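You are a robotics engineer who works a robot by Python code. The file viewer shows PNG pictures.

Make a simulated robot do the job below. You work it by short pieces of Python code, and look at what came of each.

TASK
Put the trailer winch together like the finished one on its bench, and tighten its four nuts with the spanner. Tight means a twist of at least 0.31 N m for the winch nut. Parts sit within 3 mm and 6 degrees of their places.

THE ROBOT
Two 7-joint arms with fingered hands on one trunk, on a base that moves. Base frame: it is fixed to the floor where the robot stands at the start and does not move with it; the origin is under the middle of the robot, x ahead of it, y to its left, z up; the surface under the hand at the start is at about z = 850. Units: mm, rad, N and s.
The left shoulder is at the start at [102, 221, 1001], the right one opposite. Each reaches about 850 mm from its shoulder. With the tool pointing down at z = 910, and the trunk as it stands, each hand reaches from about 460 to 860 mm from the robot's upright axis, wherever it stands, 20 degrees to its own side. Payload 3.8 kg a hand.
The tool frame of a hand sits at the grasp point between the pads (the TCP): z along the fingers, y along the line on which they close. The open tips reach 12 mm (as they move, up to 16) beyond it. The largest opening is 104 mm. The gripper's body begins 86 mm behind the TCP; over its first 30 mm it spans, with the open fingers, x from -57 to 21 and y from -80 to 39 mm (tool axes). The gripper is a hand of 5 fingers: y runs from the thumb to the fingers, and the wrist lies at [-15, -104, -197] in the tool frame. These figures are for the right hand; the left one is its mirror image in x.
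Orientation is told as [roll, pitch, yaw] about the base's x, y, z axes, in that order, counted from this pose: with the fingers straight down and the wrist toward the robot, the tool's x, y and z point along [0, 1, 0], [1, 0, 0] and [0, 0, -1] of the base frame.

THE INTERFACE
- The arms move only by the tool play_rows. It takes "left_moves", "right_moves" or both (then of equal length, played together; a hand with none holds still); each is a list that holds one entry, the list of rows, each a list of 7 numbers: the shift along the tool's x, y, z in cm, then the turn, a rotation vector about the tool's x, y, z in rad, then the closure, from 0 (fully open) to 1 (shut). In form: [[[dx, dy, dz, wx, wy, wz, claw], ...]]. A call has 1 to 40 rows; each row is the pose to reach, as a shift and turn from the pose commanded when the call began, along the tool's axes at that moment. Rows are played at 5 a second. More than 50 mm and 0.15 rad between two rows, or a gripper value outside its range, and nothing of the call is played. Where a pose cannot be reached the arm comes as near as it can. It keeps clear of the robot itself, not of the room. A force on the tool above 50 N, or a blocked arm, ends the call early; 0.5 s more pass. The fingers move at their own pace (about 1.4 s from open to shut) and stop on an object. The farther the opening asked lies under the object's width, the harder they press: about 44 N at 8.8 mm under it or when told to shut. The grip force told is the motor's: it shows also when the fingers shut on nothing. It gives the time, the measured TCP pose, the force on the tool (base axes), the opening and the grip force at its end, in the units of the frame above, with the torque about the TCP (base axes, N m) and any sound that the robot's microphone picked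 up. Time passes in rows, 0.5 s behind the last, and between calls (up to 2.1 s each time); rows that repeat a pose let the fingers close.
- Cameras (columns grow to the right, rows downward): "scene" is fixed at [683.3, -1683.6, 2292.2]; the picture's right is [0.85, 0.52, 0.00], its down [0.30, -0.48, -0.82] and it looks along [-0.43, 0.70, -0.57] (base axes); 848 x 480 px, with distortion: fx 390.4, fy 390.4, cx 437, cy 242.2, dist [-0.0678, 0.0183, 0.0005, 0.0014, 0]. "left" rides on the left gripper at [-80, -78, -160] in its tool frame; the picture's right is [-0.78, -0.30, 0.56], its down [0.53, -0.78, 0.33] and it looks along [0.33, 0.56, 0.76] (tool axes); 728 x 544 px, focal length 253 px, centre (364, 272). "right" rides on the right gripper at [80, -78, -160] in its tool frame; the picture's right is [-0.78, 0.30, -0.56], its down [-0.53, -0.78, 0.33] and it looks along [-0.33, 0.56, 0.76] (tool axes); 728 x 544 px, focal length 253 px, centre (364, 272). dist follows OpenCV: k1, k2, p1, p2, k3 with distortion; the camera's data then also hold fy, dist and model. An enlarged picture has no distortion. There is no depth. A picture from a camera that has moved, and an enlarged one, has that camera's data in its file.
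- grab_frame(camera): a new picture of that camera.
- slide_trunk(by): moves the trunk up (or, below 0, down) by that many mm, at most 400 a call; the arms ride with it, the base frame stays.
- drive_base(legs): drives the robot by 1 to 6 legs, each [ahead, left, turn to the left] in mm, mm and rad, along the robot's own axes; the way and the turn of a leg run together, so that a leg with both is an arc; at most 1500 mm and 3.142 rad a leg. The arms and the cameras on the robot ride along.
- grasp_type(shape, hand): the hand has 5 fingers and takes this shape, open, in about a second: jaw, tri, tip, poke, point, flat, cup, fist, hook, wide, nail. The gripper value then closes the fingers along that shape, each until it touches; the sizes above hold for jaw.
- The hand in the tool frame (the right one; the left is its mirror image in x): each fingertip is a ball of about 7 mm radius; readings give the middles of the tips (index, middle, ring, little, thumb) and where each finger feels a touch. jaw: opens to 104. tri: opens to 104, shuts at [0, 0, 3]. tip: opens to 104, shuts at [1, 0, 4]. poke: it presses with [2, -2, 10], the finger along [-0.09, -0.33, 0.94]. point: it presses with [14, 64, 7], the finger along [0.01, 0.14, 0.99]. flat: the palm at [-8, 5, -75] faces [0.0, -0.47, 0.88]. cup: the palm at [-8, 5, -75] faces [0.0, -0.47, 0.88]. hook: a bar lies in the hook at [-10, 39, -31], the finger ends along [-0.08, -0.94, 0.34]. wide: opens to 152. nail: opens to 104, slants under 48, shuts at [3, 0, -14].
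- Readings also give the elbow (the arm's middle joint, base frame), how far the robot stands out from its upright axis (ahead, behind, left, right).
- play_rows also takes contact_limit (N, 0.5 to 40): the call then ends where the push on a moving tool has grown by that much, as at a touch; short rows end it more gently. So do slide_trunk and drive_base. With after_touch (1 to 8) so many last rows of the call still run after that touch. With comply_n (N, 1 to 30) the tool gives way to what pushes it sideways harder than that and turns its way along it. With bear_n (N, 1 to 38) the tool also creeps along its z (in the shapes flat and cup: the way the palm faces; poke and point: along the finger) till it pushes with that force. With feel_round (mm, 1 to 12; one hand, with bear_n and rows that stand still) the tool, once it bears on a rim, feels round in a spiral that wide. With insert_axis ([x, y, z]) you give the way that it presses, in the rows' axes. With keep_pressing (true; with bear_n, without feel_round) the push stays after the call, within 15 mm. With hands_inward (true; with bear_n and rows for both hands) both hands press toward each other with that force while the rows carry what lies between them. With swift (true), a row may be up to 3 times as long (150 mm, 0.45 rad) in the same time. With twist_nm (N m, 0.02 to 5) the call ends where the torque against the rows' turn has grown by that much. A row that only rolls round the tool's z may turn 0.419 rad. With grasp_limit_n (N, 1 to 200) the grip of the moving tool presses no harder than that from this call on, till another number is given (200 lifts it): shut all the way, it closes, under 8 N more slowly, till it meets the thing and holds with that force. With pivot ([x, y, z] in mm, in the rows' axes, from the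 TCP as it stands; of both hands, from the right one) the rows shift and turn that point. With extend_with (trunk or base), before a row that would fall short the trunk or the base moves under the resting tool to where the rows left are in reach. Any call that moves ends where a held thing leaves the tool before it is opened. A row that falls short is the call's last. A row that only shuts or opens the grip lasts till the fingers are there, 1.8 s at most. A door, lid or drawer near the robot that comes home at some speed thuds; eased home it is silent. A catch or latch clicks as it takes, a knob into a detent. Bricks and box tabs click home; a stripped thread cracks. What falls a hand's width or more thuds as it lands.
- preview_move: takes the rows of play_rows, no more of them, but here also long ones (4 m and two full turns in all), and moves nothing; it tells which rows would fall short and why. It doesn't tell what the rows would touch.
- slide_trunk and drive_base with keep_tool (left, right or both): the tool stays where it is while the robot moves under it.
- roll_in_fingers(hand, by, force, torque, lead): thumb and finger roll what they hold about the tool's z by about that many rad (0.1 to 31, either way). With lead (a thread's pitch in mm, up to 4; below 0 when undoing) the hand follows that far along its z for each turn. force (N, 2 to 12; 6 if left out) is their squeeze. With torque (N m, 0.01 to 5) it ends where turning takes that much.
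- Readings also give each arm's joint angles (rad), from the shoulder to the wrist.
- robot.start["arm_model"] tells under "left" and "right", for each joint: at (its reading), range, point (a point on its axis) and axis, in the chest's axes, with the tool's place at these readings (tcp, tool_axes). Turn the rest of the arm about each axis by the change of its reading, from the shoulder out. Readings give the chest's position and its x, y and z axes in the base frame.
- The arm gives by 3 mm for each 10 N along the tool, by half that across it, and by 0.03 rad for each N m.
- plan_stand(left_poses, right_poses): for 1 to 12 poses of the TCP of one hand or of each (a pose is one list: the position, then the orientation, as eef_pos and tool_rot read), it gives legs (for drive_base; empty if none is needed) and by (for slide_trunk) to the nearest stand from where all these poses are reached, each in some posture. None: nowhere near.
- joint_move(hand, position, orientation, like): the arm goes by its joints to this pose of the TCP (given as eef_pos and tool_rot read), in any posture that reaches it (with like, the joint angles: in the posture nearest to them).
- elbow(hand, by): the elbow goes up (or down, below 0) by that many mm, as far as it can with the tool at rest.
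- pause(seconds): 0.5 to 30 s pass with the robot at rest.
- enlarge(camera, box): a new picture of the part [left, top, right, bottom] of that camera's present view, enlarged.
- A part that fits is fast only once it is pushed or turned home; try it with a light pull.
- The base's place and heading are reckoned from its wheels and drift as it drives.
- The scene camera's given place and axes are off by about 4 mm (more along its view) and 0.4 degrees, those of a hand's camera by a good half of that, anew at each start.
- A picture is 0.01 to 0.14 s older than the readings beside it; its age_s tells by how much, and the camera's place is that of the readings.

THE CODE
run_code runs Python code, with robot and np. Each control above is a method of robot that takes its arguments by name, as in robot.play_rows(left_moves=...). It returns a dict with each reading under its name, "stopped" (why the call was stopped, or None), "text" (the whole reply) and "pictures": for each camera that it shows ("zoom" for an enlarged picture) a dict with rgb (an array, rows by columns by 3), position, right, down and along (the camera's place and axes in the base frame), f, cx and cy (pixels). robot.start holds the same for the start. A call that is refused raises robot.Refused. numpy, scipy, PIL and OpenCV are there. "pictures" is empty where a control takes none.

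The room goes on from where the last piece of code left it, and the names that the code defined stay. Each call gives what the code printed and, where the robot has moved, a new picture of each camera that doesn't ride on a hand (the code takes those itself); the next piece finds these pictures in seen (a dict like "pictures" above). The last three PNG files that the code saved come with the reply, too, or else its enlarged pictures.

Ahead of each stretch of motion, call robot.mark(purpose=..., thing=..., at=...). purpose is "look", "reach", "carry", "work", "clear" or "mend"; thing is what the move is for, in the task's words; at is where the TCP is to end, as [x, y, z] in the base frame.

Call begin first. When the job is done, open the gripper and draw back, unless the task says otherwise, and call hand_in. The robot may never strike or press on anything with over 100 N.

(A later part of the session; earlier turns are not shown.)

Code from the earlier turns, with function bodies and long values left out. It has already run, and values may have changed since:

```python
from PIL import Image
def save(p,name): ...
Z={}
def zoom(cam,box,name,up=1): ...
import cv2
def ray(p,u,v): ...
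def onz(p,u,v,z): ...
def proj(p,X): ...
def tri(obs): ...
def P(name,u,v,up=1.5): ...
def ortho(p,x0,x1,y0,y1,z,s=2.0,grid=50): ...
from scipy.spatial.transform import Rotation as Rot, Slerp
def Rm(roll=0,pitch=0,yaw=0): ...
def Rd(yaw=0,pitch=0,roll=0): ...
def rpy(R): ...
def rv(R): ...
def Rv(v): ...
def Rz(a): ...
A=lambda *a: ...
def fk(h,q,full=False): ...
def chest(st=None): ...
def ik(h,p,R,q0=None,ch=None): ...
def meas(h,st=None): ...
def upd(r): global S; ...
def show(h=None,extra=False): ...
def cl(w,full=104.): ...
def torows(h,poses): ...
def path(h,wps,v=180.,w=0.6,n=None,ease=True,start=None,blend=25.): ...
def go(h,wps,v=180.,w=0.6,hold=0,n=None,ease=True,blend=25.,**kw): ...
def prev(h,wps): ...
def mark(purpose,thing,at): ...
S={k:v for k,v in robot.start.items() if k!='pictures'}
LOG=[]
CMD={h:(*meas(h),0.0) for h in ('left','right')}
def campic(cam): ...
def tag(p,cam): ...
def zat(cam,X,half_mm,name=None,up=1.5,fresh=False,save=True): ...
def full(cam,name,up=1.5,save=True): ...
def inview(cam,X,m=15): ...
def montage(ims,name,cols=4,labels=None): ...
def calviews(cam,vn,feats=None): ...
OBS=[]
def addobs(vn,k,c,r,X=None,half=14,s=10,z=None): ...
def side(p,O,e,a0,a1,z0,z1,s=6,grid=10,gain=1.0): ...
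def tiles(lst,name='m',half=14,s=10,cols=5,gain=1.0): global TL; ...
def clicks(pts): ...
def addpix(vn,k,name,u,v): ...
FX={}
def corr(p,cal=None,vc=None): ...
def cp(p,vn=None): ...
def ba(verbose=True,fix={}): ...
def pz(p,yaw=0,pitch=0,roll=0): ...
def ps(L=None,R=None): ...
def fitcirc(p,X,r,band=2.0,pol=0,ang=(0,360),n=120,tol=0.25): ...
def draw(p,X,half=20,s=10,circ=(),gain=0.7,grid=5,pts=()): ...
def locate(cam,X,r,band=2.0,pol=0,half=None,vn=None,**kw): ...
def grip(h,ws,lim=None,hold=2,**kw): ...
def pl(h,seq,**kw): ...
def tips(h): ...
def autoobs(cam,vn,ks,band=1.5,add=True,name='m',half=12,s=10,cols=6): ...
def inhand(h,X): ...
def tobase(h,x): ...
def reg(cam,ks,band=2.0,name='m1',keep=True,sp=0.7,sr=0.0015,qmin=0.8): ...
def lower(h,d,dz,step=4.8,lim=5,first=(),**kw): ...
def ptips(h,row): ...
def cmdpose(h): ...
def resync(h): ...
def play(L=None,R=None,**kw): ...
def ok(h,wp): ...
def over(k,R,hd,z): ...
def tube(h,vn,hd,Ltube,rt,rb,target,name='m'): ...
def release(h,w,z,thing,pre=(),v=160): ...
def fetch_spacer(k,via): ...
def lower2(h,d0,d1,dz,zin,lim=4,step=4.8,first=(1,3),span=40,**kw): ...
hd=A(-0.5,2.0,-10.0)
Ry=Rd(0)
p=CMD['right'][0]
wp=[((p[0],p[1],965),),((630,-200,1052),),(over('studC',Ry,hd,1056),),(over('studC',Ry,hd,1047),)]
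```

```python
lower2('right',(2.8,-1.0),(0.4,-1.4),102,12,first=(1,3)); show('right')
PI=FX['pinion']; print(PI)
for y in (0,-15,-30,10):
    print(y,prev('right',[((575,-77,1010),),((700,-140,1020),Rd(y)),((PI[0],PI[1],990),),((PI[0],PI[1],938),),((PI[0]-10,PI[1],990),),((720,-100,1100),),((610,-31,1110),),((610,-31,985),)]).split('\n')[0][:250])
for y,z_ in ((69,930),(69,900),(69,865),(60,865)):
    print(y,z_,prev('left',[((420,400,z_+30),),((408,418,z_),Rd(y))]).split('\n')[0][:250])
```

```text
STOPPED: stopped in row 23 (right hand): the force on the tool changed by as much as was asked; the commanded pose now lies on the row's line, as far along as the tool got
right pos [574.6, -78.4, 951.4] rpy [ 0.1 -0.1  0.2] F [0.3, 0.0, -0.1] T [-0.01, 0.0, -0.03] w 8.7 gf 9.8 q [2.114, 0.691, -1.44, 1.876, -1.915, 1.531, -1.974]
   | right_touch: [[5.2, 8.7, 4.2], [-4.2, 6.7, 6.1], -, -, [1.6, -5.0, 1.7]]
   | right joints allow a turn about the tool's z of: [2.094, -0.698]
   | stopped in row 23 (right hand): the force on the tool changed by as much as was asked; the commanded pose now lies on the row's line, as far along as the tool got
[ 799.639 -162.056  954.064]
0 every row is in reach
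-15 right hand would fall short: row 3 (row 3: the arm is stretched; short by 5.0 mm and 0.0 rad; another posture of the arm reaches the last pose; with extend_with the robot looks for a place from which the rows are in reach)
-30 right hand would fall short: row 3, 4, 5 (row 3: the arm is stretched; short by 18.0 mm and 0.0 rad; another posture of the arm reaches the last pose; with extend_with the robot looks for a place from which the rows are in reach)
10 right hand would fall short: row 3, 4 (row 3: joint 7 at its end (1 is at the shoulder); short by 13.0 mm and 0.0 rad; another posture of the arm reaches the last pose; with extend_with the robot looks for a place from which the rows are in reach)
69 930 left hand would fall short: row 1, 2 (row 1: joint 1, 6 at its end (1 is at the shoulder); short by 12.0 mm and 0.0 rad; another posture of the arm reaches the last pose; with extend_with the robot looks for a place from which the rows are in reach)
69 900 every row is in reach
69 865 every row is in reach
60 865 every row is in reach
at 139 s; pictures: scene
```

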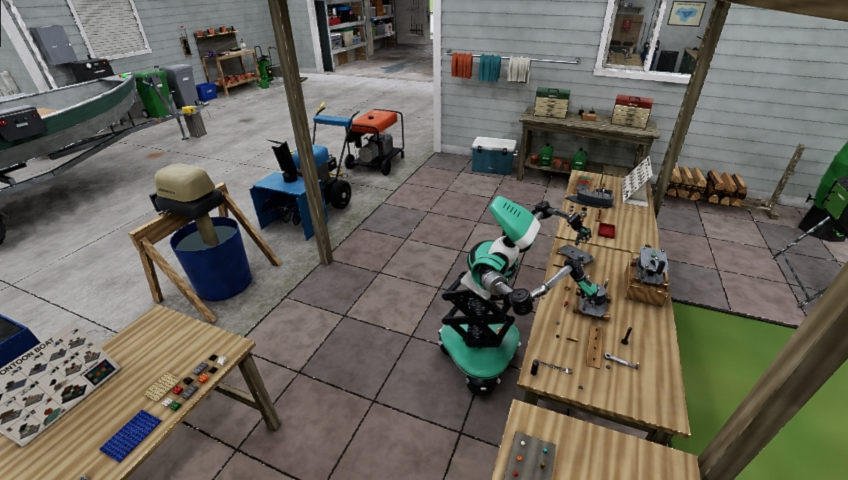

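```python
p,R,c=CMD['right']
mark('clear','spacer',(p[0],p[1],1005)); pl('right',[(p,R,cl(28))])
mark('reach','pinion shaft',(PI[0]-1.5,PI[1],940))
go('right',[((p[0],p[1],1008),),((690,-140,1015),Rd(0)),((PI[0]-1.5,PI[1],982),None,cl(30))],v=170,blend=15); show('right')
mark('reach','cover plate',(408,418,860))
upd(robot.grasp_type(shape='wide',hand='left')); CMD['left']=(*CMD['left'][:2],0.0); show('left'); tips('left')
full('left','lf'); z=zat('left',(405,420,865),125,'lc'); zat('scene',(420,400,900),75,'sc')
```

```text
right pos [797.6, -162.3, 982.2] rpy [0.2 0.1 0.3] F [-0.2, -0.7, -0.3] T [0.0, 0.02, 0.0] w 29.0 gf 0.0 q [2.117, 0.126, -1.389, 0.375, -1.836, 1.239, -2.889]
   | right joints allow a turn about the tool's z of: [0.175, 0.0]
left pos [431.0, 381.7, 966.1] rpy [-0.2  0.1 60.7] F [-0.4, -0.3, 0.5] T [0.02, -0.03, 0.0] w 147.5 gf 0.0 q [2.789, 1.473, -1.983, 2.264, 1.278, -2.016, 1.632]
left tips [[-6.1, 82.1, -13.9], [10.6, 77.7, -11.4], [29.1, 78.0, -12.9], [46.9, 69.9, -30.0], [0.6, -81.8, -12.8]]
at 145 s; pictures: scene, lf.png, lc.png, sc.png
```

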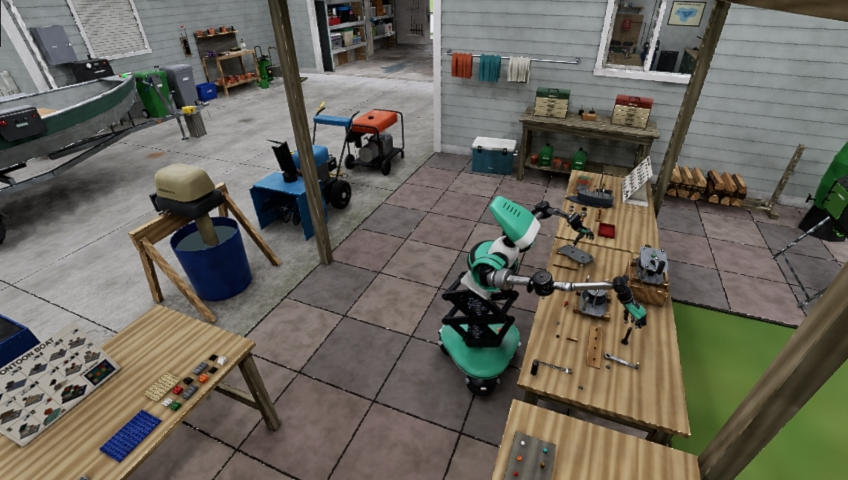

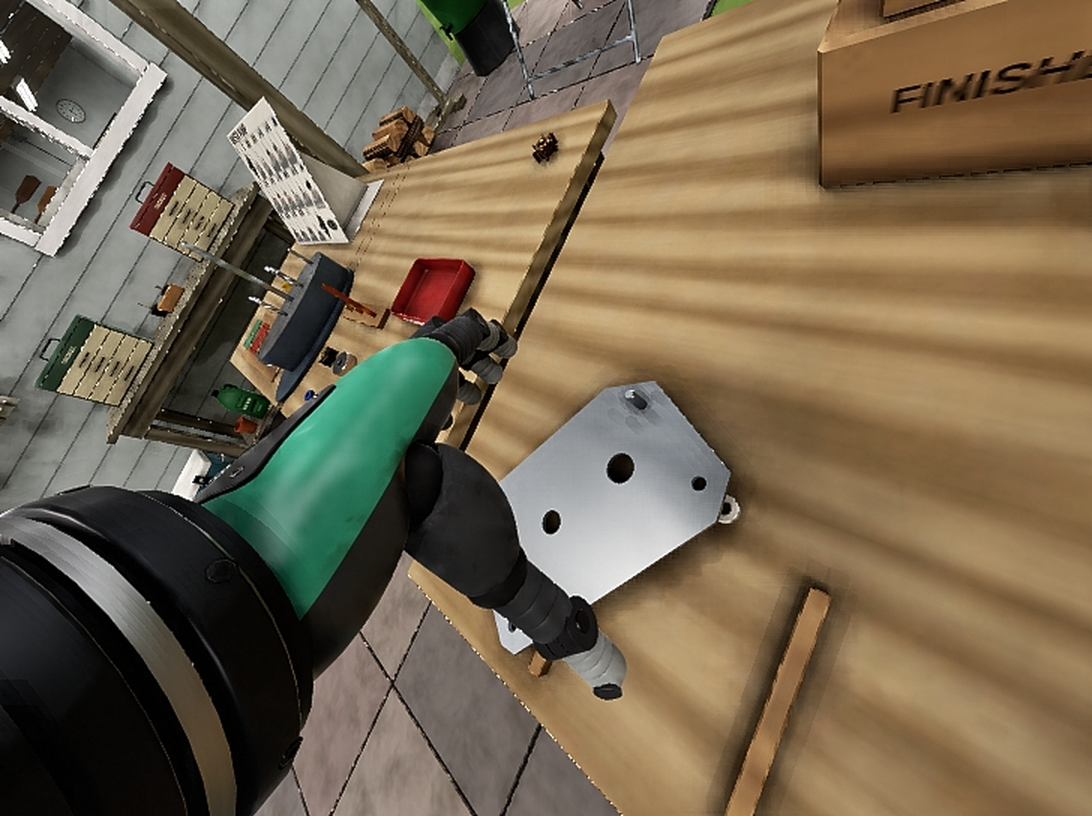

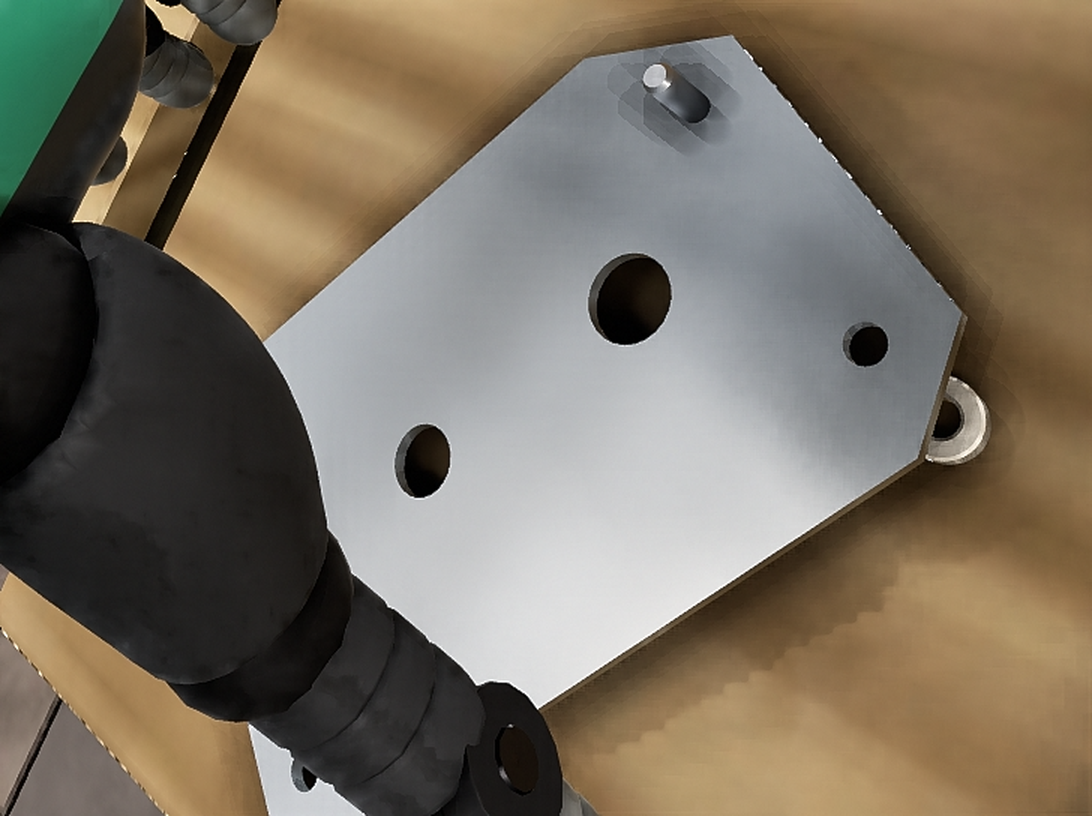

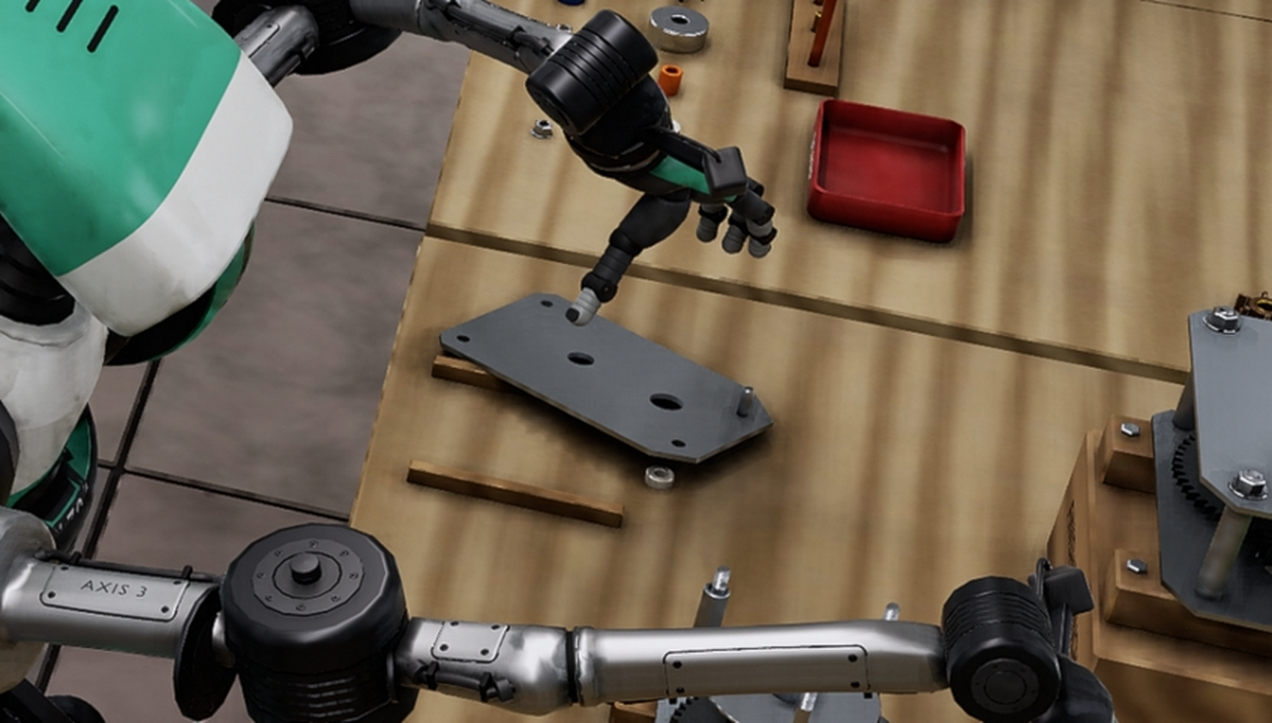

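```python
def addp(vn,k,name,u,v,up=1.5):
    p,uu,vv=P(name,u,v,up); OBS.append((vn,k,p,uu,vv))
Z['lc_']=Z['lc']; Z['sc_']=Z['sc']
for k,(u,v) in {'cv_c1':(734,36),'cv_c0':(584,58),'cv_c2':(962,315),'cv_c3':(920,457),'cv_hP':(630,299),'cv_hX':(423,461),'cv_hC':(865,344),'coverpin':(655,76)}.items(): addp('L20',k,'lc_',u,v)
for k,(u,v) in {'cv_c0':(1181,579),'cv_c1':(1334,777),'cv_c2':(1274,1027),'cv_c3':(1117,989),'cv_hP':(990,642),'cv_hX':(552,311),'cv_hC':(1171,930),'coverpin':(1309,606)}.items(): addp('R2',k,'rc',u,v,2)
for k,(u,v) in {'cv_hX':(579,358),'cv_hP':(666,401),'cv_hC':(678,443),'cv_hB':(462,339),'cv_hA':(546,303)}.items(): addp('S',k,'sc_',u,v)
ba(1)
Q=np.array([FX[k] for k in ['cv_c0','cv_c1','cv_c2','cv_c3','cv_hC','cv_hP','cv_hX']]); print(Q.round(1))
co=np.linalg.lstsq(np.c_[Q[:,:2],np.ones(len(Q))],Q[:,2],rcond=None)[0]; print(co,(np.c_[Q[:,:2],np.ones(len(Q))]@co-Q[:,2]).round(1))
nrm=A(-co[0],-co[1],1); nrm/=np.linalg.norm(nrm); O=FX['cv_hX'].copy(); O[2]=co@A(O[0],O[1],1)
es=FX['cv_hP']-O; es-=nrm*(es@nrm); es/=np.linalg.norm(es); et=np.cross(nrm,es); RC=np.array([es,et,nrm]).T
print('az',np.degrees(np.arctan2(es[1],es[0])),'RC',RC)
for k in ['cv_c0','cv_c1','cv_c2','cv_c3','cv_hC','cv_hP','coverpin']: print(k,(RC.T@(FX[k]-O)).round(1))
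def planeimg(p,O,R,a0,a1,b0,b1,s=4,grid=20,gain=0.7,h=0):
    a=np.arange(a0,a1,1/s); b=np.arange(b1,b0,-1/s); Bg,Ag=np.meshgrid(b,a,indexing='ij')
    X=O+Ag[...,None]*R[:,0]+Bg[...,None]*R[:,1]+h*R[:,2]; uv=proj(p,X).astype(np.float32)
    im=cv2.remap(np.asarray(p['rgb']).astype(np.uint8),uv[...,0],uv[...,1],cv2.INTER_CUBIC); im=np.ascontiguousarray((255*(im/255.)**gain).astype(np.uint8))
    if grid:
        for y in np.arange(np.ceil(b0/grid)*grid,b1,grid):
            r=int(round((b1-y)*s)); cv2.putText(im,'%g'%y,(2,r+4),0,0.4,(255,0,0),1)
            for x in np.arange(np.ceil(a0/grid)*grid,a1,grid): cv2.drawMarker(im,(int(round((x-a0)*s)),r),(0,255,255),cv2.MARKER_CROSS,5,1)
        for x in np.arange(np.ceil(a0/grid)*grid,a1,grid): cv2.putText(im,'%g'%x,(int((x-a0)*s)-8,12),0,0.4,(255,0,0),1)
    return im
zs=cp(zat('scene',(400,380,865),40))
montage([planeimg(zs,O,RC,-100,150,-85,85,3.5),planeimg(cp(Z['lc_'],'L20'),O,RC,-100,150,-85,85,3.5)],'m',1)
ea=FX['pin'][:2]-FX['axle'][:2]; ea/=np.linalg.norm(ea); RW=np.array([[ea[0],-ea[1],0],[ea[1],ea[0],0],[0,0,1]]); print('winch az',np.degrees(np.arctan2(ea[1],ea[0])))
for k in ('pin','studA','studB','studC'): print(k,FX[k].round(1),(RW.T@(FX[k]-FX['axle'])).round(1))
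montage([ortho(zs,270,500,230,450,866,3,20),ortho(cp(Z['lf']),270,500,230,450,866,3,20)],'m2',2)
```

```text
left [-0.7   0.34  1.1 ] [ 0.3 -0.8 -1.4] sd [0.73 0.58 0.71] [1.1 1.1 1. ]
right [ 1.28 -0.29 -4.22] [-1.9 -0.5 -2.5] sd [0.68 0.64 0.82] [1.1 1.1 1. ]
scene [0.1  0.26 2.25] [-0.5 -0.4  3.6] sd [2.39 2.38 2.29] [1.1 1.  1.3]
L0 rms 0.31 [('cv_c0', np.float64(1.5))] [ 0.  -0.   0.4 -0.5 -0.2  0.7]
R0 rms 0.09 [] [-0.8 -0.2 -0.4 -0.3  1.4 -0.7]
L1 rms 0.20 [] [-0.  -0.6 -0.4 -1.2 -0.  -0.7]
L2 rms 0.29 [] [-0.3  1.2  0.   1.8  1.1  1.2]
S rms 0.57 [('m_pin', np.float64(1.7)), ('m_C', np.float64(1.3)), ('m_A', np.float64(1.3)), ('cv_c1', np.float64(1.1))] 
L3 rms 0.07 [] [-0.2 -0.4 -0.2 -0.2  0.  -0.1]
L4 rms 0.08 [] [ 0.2  0.1 -0.5 -0.1 -0.9 -0.4]
R1 rms 0.09 [] [ 0.2  0.2  0.1  0.8 -0.6 -0.2]
R3 rms 0.06 [] [ 0.1 -0.2  0.3 -0.2  0.4  0.2]
L11 rms 0.08 [] [ 0.2  0.9  0.4  0.2 -0.   0.1]
R12 rms 0.08 [] [-1.4 -0.  -0.1  0.1  0.6 -0.4]
R13 rms 0.08 [] [ 0.2  0.4  0.2  0.4 -0.3  0.2]
R14 rms 0.08 [] [ 1.7 -0.9  0.1 -1.6 -0.9  0.2]
L20 rms 0.28 [] [ 0.4 -0.1  0.1 -0.1 -0.3  0.2]
R2 rms 0.18 [] [-0.2  0.1 -0.  -0.   0.3  1. ]
[[495.8 453.6 867.7]
 [517.9 416.9 871.3]
 [484.2 336.  880.3]
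 [455.7 328.4 880.3]
 [469.2 348.7 878.5]
 [449.  401.9 872.2]
 [383.3 428.6 868. ]]
[  0.018  -0.11  908.615] [-0.3  0.4 -0.2  0.2 -0.1 -0.   0.1]
az -22.102474504240806 RC [[ 0.925  0.38  -0.017]
 [-0.376  0.92   0.11 ]
 [ 0.058 -0.095  0.994]]
cv_c0 [94.7 65.8  0.3]
cv_c1 [129.1  40.1  -0.4]
cv_c2 [128.9 -48.    0.2]
cv_c3 [105.3 -65.9  -0.2]
cv_hC [110.1 -41.8   0.1]
cv_hP [71.1 -0.   0. ]
coverpin [111.1  30.5  20.7]
winch az -79.99411573237926
pin [ 609.9  -30.9 1008.8] [71.2  0.  31.9]
studA [633.7 111.5 976.7] [-64.9  48.2  -0.2]
studB [539.   95.  976.8] [-65.2 -48.   -0.1]
studC [575.3 -76.8 976.5] [110.3 -42.1  -0.4]
at 145 s; pictures: m.png, m2.png
```

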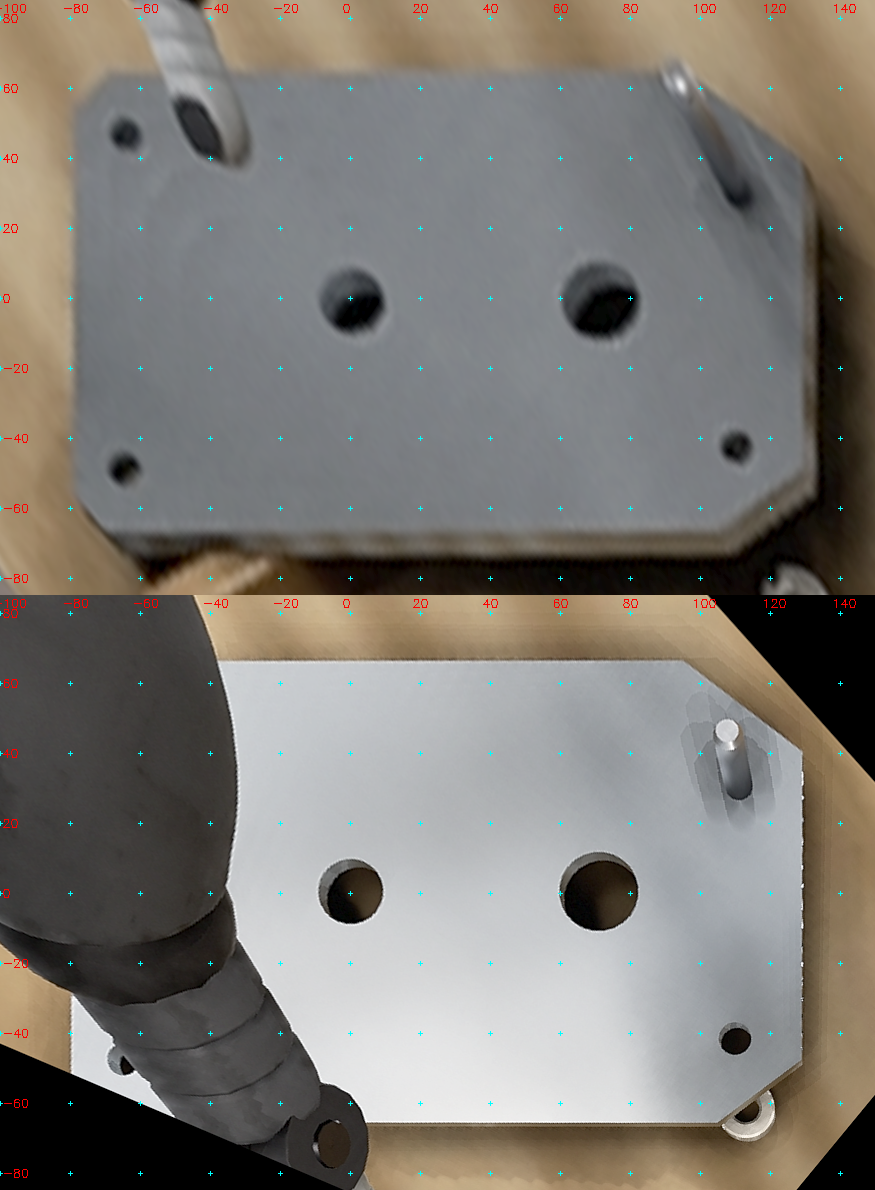

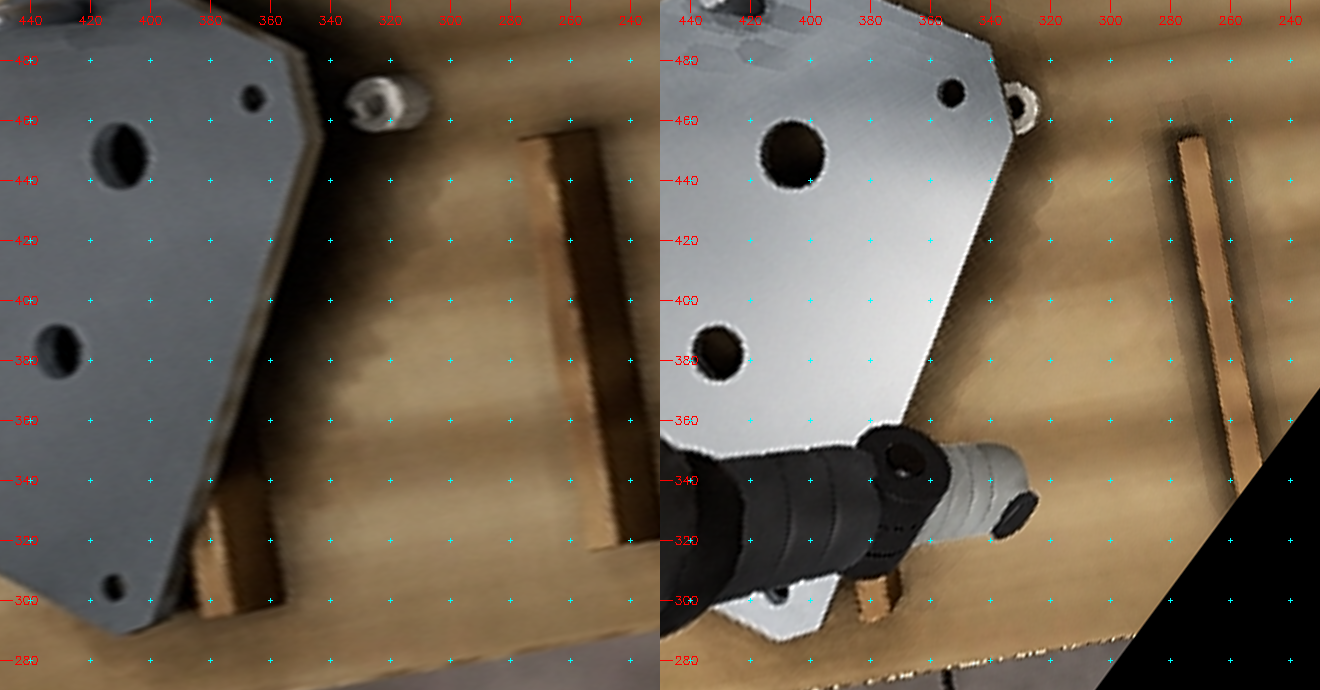

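```python
Rg=np.array([-RC[:,0],RC[:,1],-RC[:,2]]).T
Rg=Slerp([0,1],Rot.from_matrix([Rg,Rg]))(0).as_matrix()
print(np.degrees(rpy(Rg)))
Gc=O+RC@A(26.7,1.5,0)
resync('left')
wp=[((420,402,915),),(Gc+RC[:,2]*2,Rg)]
mark('reach','cover plate',Gc-RC[:,2]*14)
print(ok('left',wp+[(Gc-RC[:,2]*18,)]))
Rs=Rd(10); U=A(np.cos(np.radians(10)),np.sin(np.radians(10)),0); V=A(-U[1],U[0],0)
print(ok('left',wp+[(Gc-RC[:,2]*18,),(Gc+A(0,0,10),),(U*415+V*253+A(0,0,880),Rs),(U*415+V*253+A(0,0,855),),((464,332,900),Rd(-80)),((464,332,843),)]))
```

```text
[-3.321  5.437 67.583]
True
NOT OK: left hand would fall short: row 5, 6, 7 (row 5: joint 4 at its end (1 is at the shoulder); short by 68.0 mm and 0.628 rad; another posture of the arm reaches the last pose; with extend_with the robot looks for a place from which the rows are in reach)
False
at 145 s; pictures: scene
```

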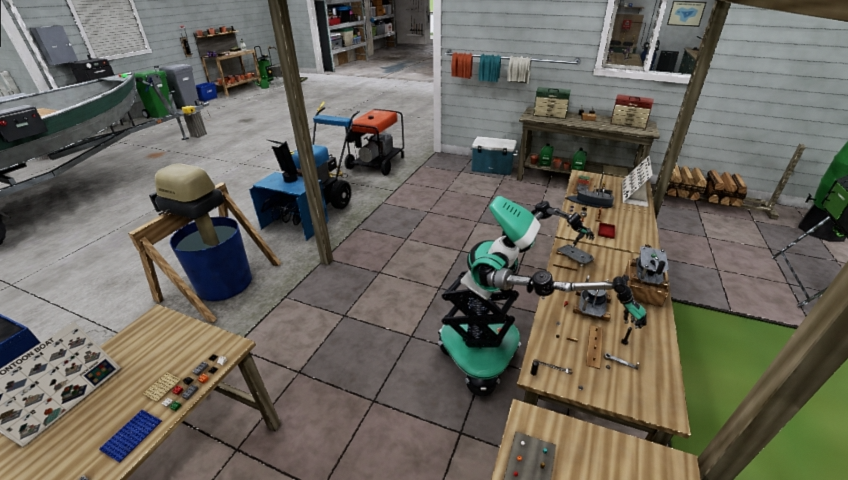

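```python
Sd=U*415+V*253
Lp=[pz((408,420,855),68,5,-3),pz((400,400,890),50),pz((Sd[0],Sd[1],885),10),pz((Sd[0],Sd[1],855),10),pz((464,332,843),-80),pz((464,332,900),-80),pz((610,-31,1010),-60),pz((602,15,1025),10),pz((602,15,955),10)]
print(ps(L=Lp)); print(ps(L=Lp,R=[pz((798,-162,940),0)]))
for u_ in (415,440,470):
  for y in (10,25,-10):
    S2=U*u_+V*253; print(u_,y,prev('left',[((420,402,915),),(Gc,Rg),(S2+A(0,0,880),Rd(y)),(S2+A(0,0,855),)]).split('\n')[0][:330])
print(prev('left',[((464,332,920),Rd(0)),((464,332,900),Rd(-80)),((464,332,843),)]).split('\n')[0])
for q in LOG[::6]: print(q['chest position'],q['trunk travel left (down, up)'])
```

```text
legs: [[75.0, -150.0, 0.0]]
by: 0.0
legs: [[150.0, -150.0, 0.0]]
by: 0.0
415 10 left hand would fall short: row 3, 4 (row 3: joint 4 at its end (1 is at the shoulder); short by 72.0 mm and 0.663 rad; the last pose is in reach with the trunk moved by 150.0 mm; with extend_with the robot looks for a place from which the rows are in reach)
415 25 left hand would fall short: row 3, 4 (row 3: joint 4 at its end (1 is at the shoulder); short by 69.0 mm and 0.489 rad; the last pose is in reach with the trunk moved by 150.0 mm; with extend_with the robot looks for a place from which the rows are in reach)
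415 -10 left hand would fall short: row 3, 4 (row 3: joint 4 at its end (1 is at the shoulder); short by 72.0 mm and 0.89 rad; the last pose is in reach with the trunk moved by 100.0 mm; with extend_with the robot looks for a place from which the rows are in reach)
440 10 left hand would fall short: row 3, 4 (row 3: joint 4 at its end (1 is at the shoulder); short by 52.0 mm and 0.541 rad; the last pose is in reach with the trunk moved by 100.0 mm; with extend_with the robot looks for a place from which the rows are in reach)
440 25 left hand would fall short: row 3, 4 (row 3: joint 4 at its end (1 is at the shoulder); short by 52.0 mm and 0.401 rad; the last pose is in reach with the trunk moved by 100.0 mm; with extend_with the robot looks for a place from which the rows are in reach)
440 -10 left hand would fall short: row 3, 4 (row 3: joint 4 at its end (1 is at the shoulder); short by 50.0 mm and 0.681 rad; the last pose is in reach with the trunk moved by 50.0 mm; with extend_with the robot looks for a place from which the rows are in reach)
470 10 left hand would fall short: row 4 (row 4: joint 4 at its end (1 is at the shoulder); short by 25.0 mm and 0.0 rad; the last pose is in reach with the trunk moved by 50.0 mm; with extend_with the robot looks for a place from which the rows are in reach)
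470 25 left hand would fall short: row 3, 4 (row 3: joint 4 at its end (1 is at the shoulder); short by 16.0 mm and 0.122 rad; the last pose is in reach with the trunk moved by 50.0 mm; with extend_with the robot looks for a place from which the rows are in reach)
470 -10 every row is in reach
every row is in reach
[64.0, 0.5, 1014.3] [-100.0, 356.0]
[63.7, 0.1, 1015.2] [-100.0, 356.0]
[62.5, -0.8, 1019.0] [-99.0, 358.0]
[60.4, 0.4, 1021.9] [-106.0, 350.0]
[62.7, 0.7, 1021.5] [-106.0, 350.0]
[62.6, 0.5, 1021.8] [-106.0, 350.0]
[60.6, -0.0, 1024.6] [-110.0, 347.0]
[59.8, -0.4, 1027.2] [-110.0, 346.0]
at 145 s; pictures: scene
```

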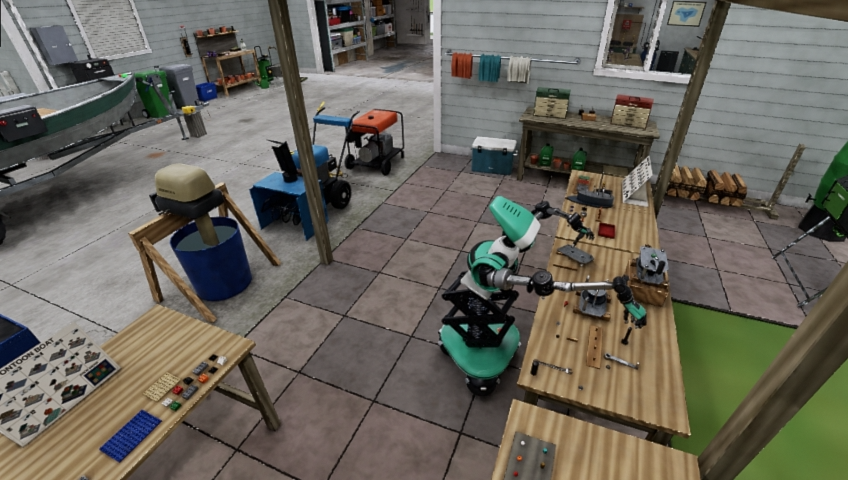

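```python
z=cp(zat('right',PI,14)); C,rr,q=fitcirc(z,PI,7.9,2.5); print(C,rr,q)
resync('right'); p,R,c=CMD['right']; print(p,meas('right')[0])
C=C+ (p-meas('right')[0])*0.5
T=A(C[0]-1.8,C[1],938)
wp=[(T,)]
wait=[((T[0]-3,T[1],965),),((640,-220,1020),)]
if ok('right',wp+wait):
    mark('reach','pinion shaft',T)
    seq=path('right',wp,v=90); seq+=[(T,R,cl(w)) for w in (28,23,18,13,6,0,0)]
    pl('right',seq,grasp_limit_n=11); show('right'); tips('right')
    if S['right_gripper_width']>5:
        mark('carry','pinion shaft',(640,-220,1020))
        go('right',wait,v=150,blend=12); show('right'); tips('right')
zat('right',tobase('right',(0,0,40)),60,'g')
```

```text
[ 800.141 -161.169  954.064] 8.036103742997522 0.95
[ 798. -162.  982.] [ 798.  -161.9  982.3]
right pos [796.2, -162.3, 938.9] rpy [ 0.1 -0.1  0.2] F [-0.1, 0.1, 0.7] T [0.0, 0.05, -0.01] w 12.0 gf 7.7 q [2.037, 0.239, -1.421, 0.593, -1.868, 1.192, -2.77]
   | left_mean force: [-0.1, 0.12, -0.03]
   | right_mean force: [-0.11, 0.16, 0.05]
   | right_touch: [[6.4, 7.7, 4.2], [-5.0, 7.5, 2.8], -, -, [-0.3, -6.4, 2.0]]
   | right joints allow a turn about the tool's z of: [0.524, -0.175]
right tips [[9.0, 12.7, 3.4], [-9.1, 12.8, 3.5], [-25.5, -5.5, -64.3], [-36.4, -6.0, -69.9], [0.1, -11.7, 1.9]]
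right pos [640.6, -220.0, 1021.5] rpy [ 0.1 -0.1  0.2] F [-0.2, -0.1, -1.0] T [-0.01, 0.0, -0.01] w 9.9 gf 11.4 q [2.155, 0.848, -1.351, 1.557, -1.812, 1.501, -2.454]
   | right_touch: [[5.9, 9.1, 3.7], [-6.4, 7.9, 2.5], -, -, [-1.1, -5.5, 1.6]]
   | right joints allow a turn about the tool's z of: [1.745, -0.349]
right tips [[9.3, 10.8, 4.0], [-9.1, 12.8, 3.5], [-25.2, -3.6, -66.3], [-36.3, -6.6, -70.1], [-0.4, -11.0, 2.1]]
at 152 s; pictures: scene, g.png
```

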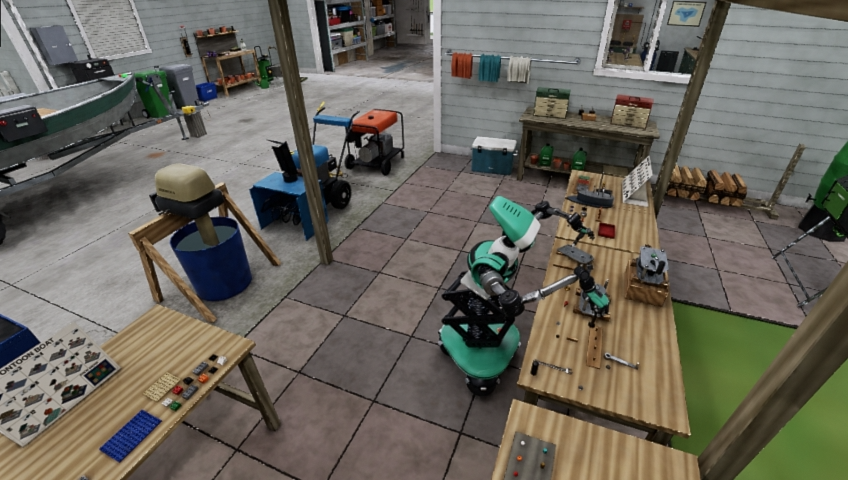

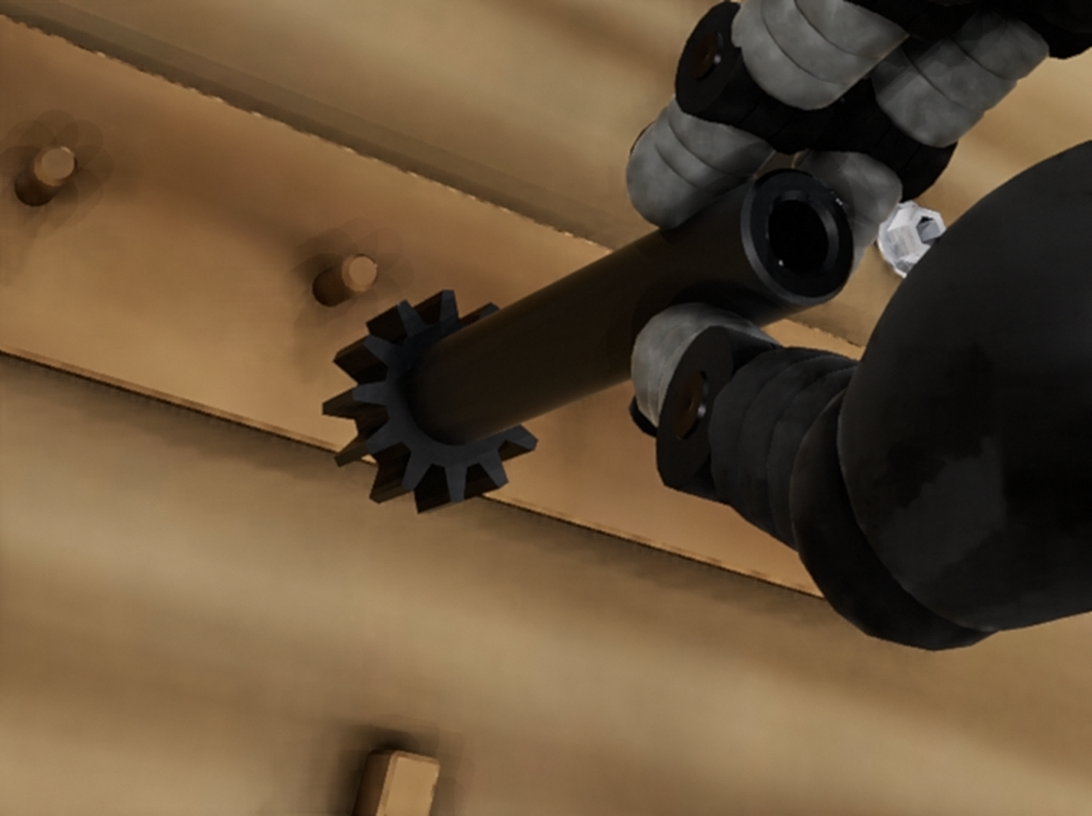

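```python
mark('reach','cover plate',Gc-RC[:,2]*14)
upd(robot.slide_trunk(by=160,keep_tool='both')); show(extra=False); print(S['chest position'],S['chest axes'])
resync('left'); resync('right')
wp=[((420,402,915),),(Gc+RC[:,2]*2,Rg)]
print(ok('left',wp+[(Gc-RC[:,2]*18,),(Gc+A(0,0,10),),(U*415+V*253+A(0,0,880),Rs),(U*415+V*253+A(0,0,855),),(U*415+V*253+A(0,0,920),),((464,332,900),Rd(-80)),((464,332,843),),((464,332,950),),((610,-31,1020),Rd(-45)),((610,-31,970),)]))
print(ok('left',wp+[(Gc-RC[:,2]*18,),(Gc+A(0,0,10),),(U*415+V*253+A(0,0,880),Rs),(U*415+V*253+A(0,0,855),),(U*415+V*253+A(0,0,920),),((500,200,1030),),((602,15,1030),),((602,15,950),)]))
print(ok('right',[((620,-100,1110),),((608,-31,1110),),((608,-31,979),)]))
```

```text
left pos [431.4, 381.4, 965.4] rpy [-0.2  0.1 60.7] F [-0.1, 0.8, 1.2] T [-0.03, 0.03, 0.0] w 151.9 gf 0.0 q [2.347, 1.342, -2.4, 2.178, 0.981, -1.553, 1.904]
right pos [641.0, -220.1, 1019.9] rpy [0.1 0.  0.2] F [0.0, 1.1, -1.6] T [-0.01, 0.02, 0.0] w 9.2 gf 11.6 q [1.719, 0.813, -1.583, 1.475, -1.958, 1.101, -2.388]
   | right_touch: [[4.8, 7.5, 4.4], [-5.4, 8.9, 3.6], -, -, [-1.5, -6.2, 3.3]]
[-3.3, 0.0, 1197.0] [[0.9956, 0.0, -0.0939], [0.0, 1.0, 0.0001], [0.0939, -0.0001, 0.9956]]
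True
True
True
at 155 s; pictures: scene
```

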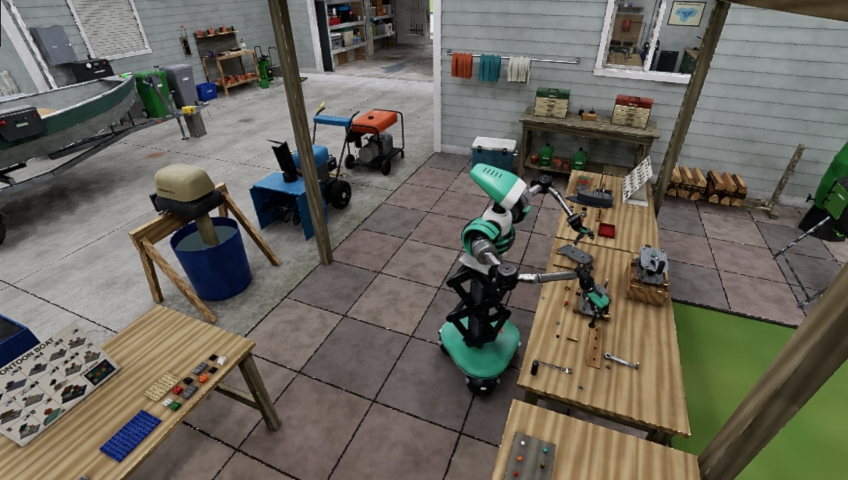

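```python
go('left',[((415,408,910),Rd(66)),(Gc+RC[:,2]*4,Rg,cl(146,152))],v=120,hold=1); show('left'); tips('left')
full('left','lf'); zat('scene',(405,420,880),45,'sc')
z=cp(zat('left',O+RC@A(40,0,0),90)); Image.fromarray(planeimg(z,O,RC,-40,140,-100,100,4)).save('o1.png')
print([(RC.T@(tobase('left',t)-O)).round(1) for t in S['left_fingertips']])
```

```text
left pos [407.9, 421.5, 872.1] rpy [-3.3  5.4 67.7] F [-0.2, -0.1, 0.3] T [-0.02, -0.01, 0.0] w 148.7 gf 0.0 q [2.061, 1.497, -2.335, 2.114, 0.838, -1.372, 1.988]
   | right_touch: [[4.7, 7.5, 4.8], [-5.6, 8.2, 3.7], -, -, [-0.3, -5.9, 2.8]]
   | left joints allow a turn about the tool's z of: [1.222, -1.396]
left tips [[-6.9, 80.3, -12.1], [11.7, 81.2, -10.0], [28.3, 80.9, -15.2], [45.2, 75.8, -36.2], [-0.4, -81.1, -13.3]]
[array([32.5, 82.8, 14.9]), array([13.9, 83.6, 12.8]), array([-2.7, 83.3, 18. ]), array([-19.6,  78.2,  39.1]), array([ 26.2, -78.7,  16. ])]
at 157 s; pictures: scene, lf.png, sc.png, o1.png
```

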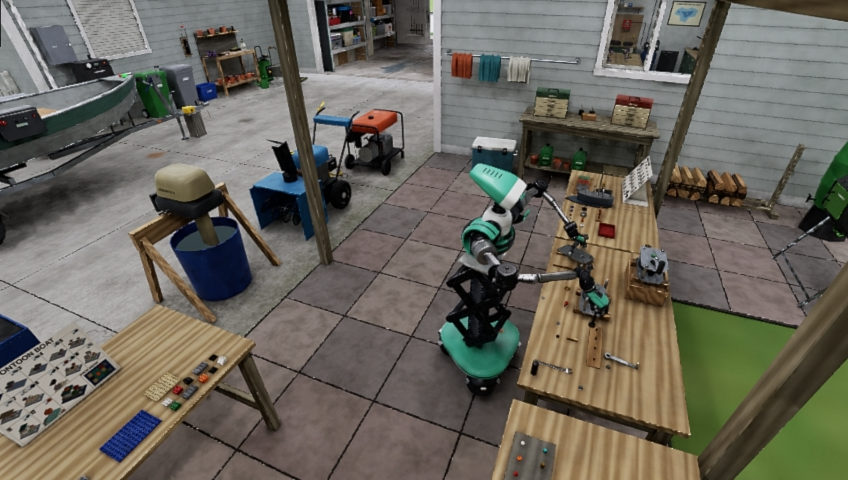

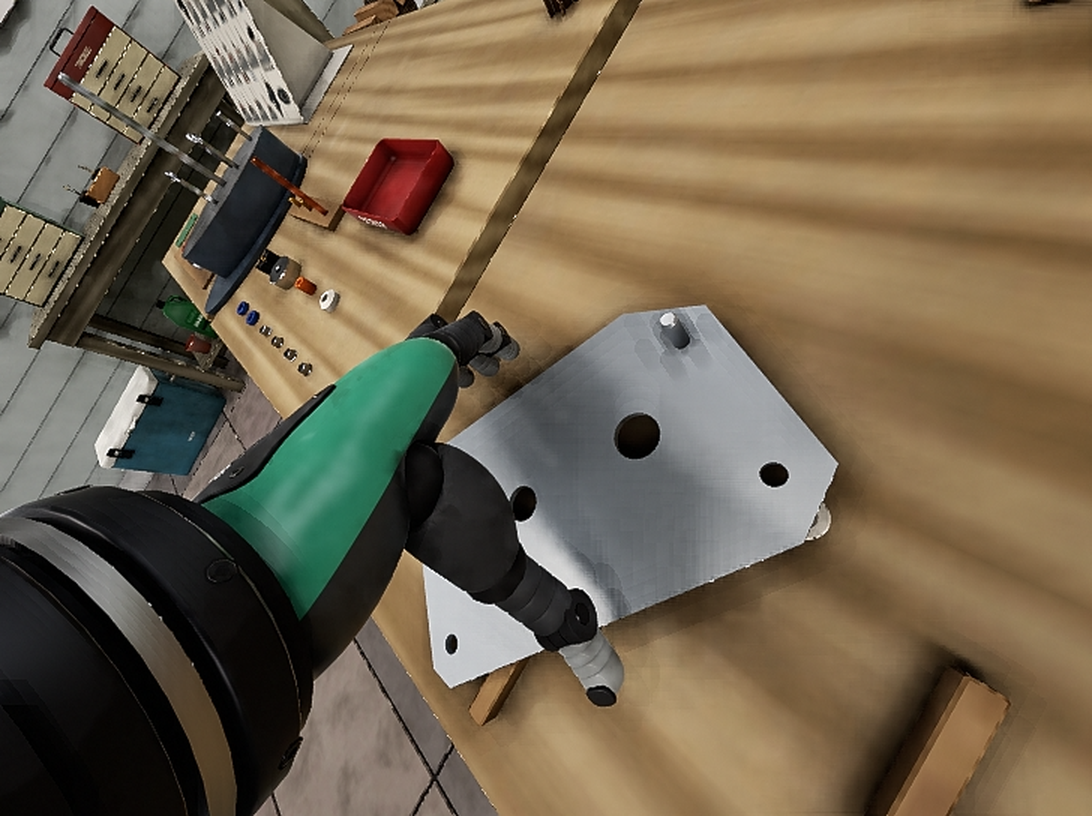

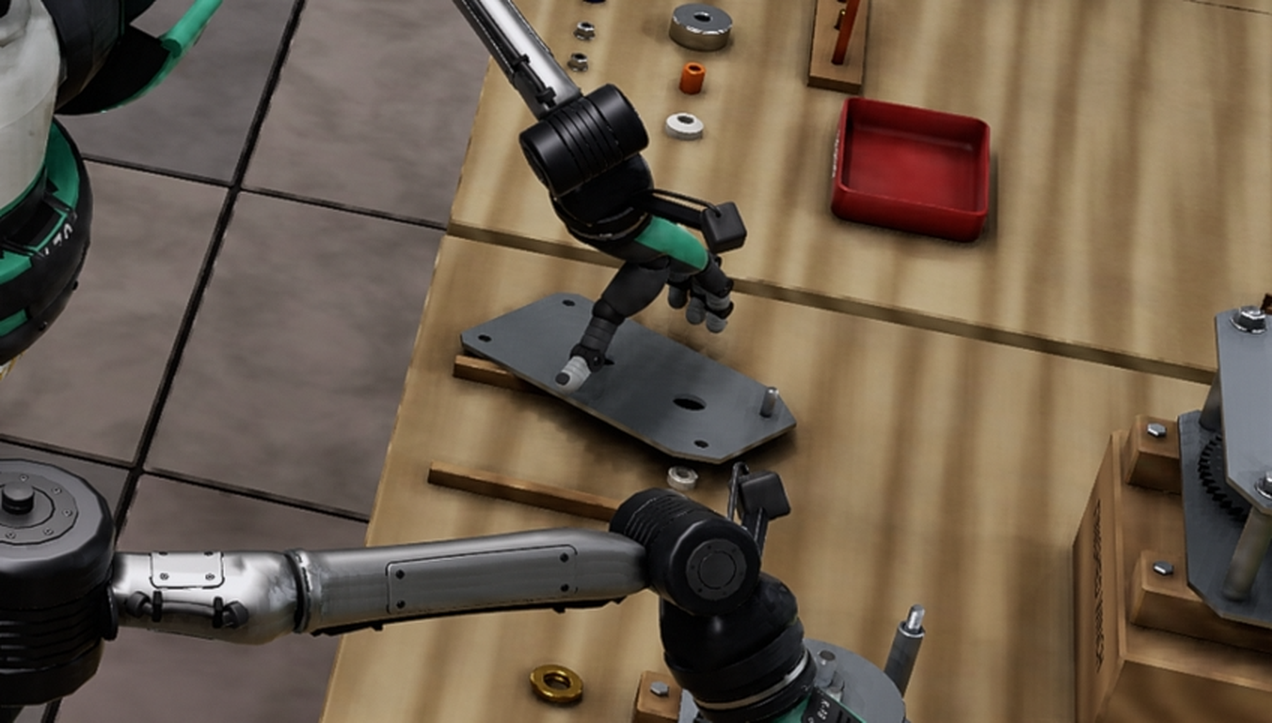

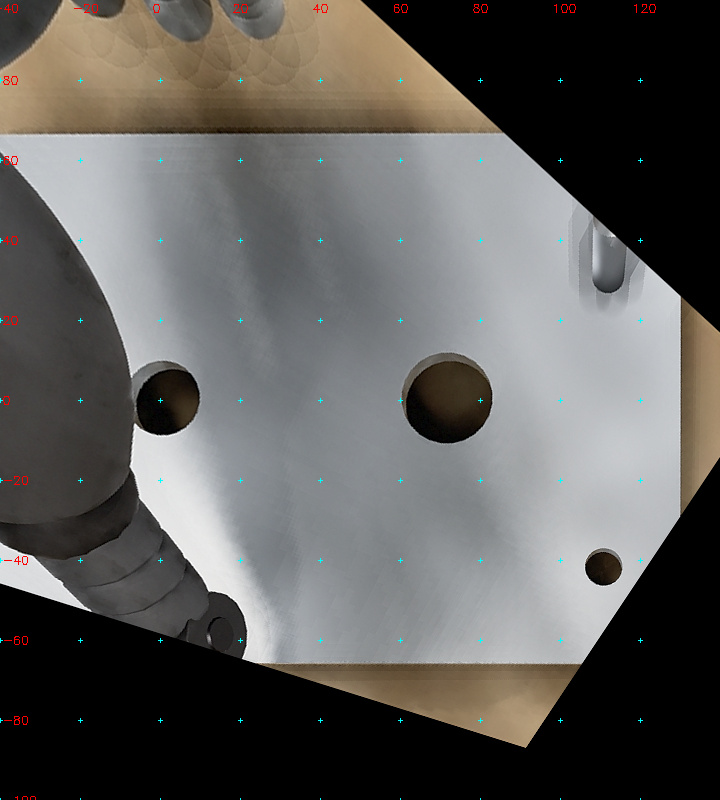

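```python
resync('left'); p,R,c=CMD['left']; p=p-RC[:,1]*1.0; n_=RC[:,2]; c=cl(142,152)
pl('left',[(p-n_*k,R,c) for k in (5,10,13,15,17,19,21)],contact_limit=2.5); show('left'); tips('left')
def rel(): print('rel',[(RC.T@(tobase('left',t)-O)).round(1).tolist() for t in S['left_fingertips']])
rel(); zat('scene',(405,420,880),45,'sc'); zat('left',O+RC@A(26,-66,0),30,'g1'); zat('left',O+RC@A(20,70,0),30,'g2')
```

```text
STOPPED: stopped in row 7 (left hand): the force on the tool changed by as much as was asked; the commanded pose now lies on the row's line, as far along as the tool got
left pos [409.6, 417.9, 855.9] rpy [-3.4  5.1 67.6] F [-1.2, 0.2, 2.1] T [0.07, -0.01, 0.01] w 140.9 gf 0.0 q [2.016, 1.464, -2.337, 2.098, 0.817, -1.34, 2.032]
   | left_touch: [-, [15.1, 81.2, -2.0], -, -, -]
   | right_touch: [[5.2, 7.0, 3.9], [-4.9, 7.2, 3.4], -, -, [-0.4, -6.1, 3.7]]
   | left joints allow a turn about the tool's z of: [1.222, -1.571]
   | stopped in row 7 (left hand): the force on the tool changed by as much as was asked; the commanded pose now lies on the row's line, as far along as the tool got
left tips [[-6.2, 78.2, -10.0], [10.2, 78.6, -9.3], [28.3, 79.4, -12.3], [44.0, 70.9, -30.8], [-0.2, -79.1, -10.4]]
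rel [[33.9, 79.5, -3.3], [17.5, 79.9, -4.0], [-0.6, 80.6, -1.0], [-16.4, 72.0, 17.4], [27.9, -77.8, -3.8]]
at 160 s; pictures: scene, sc.png, g1.png, g2.png
```

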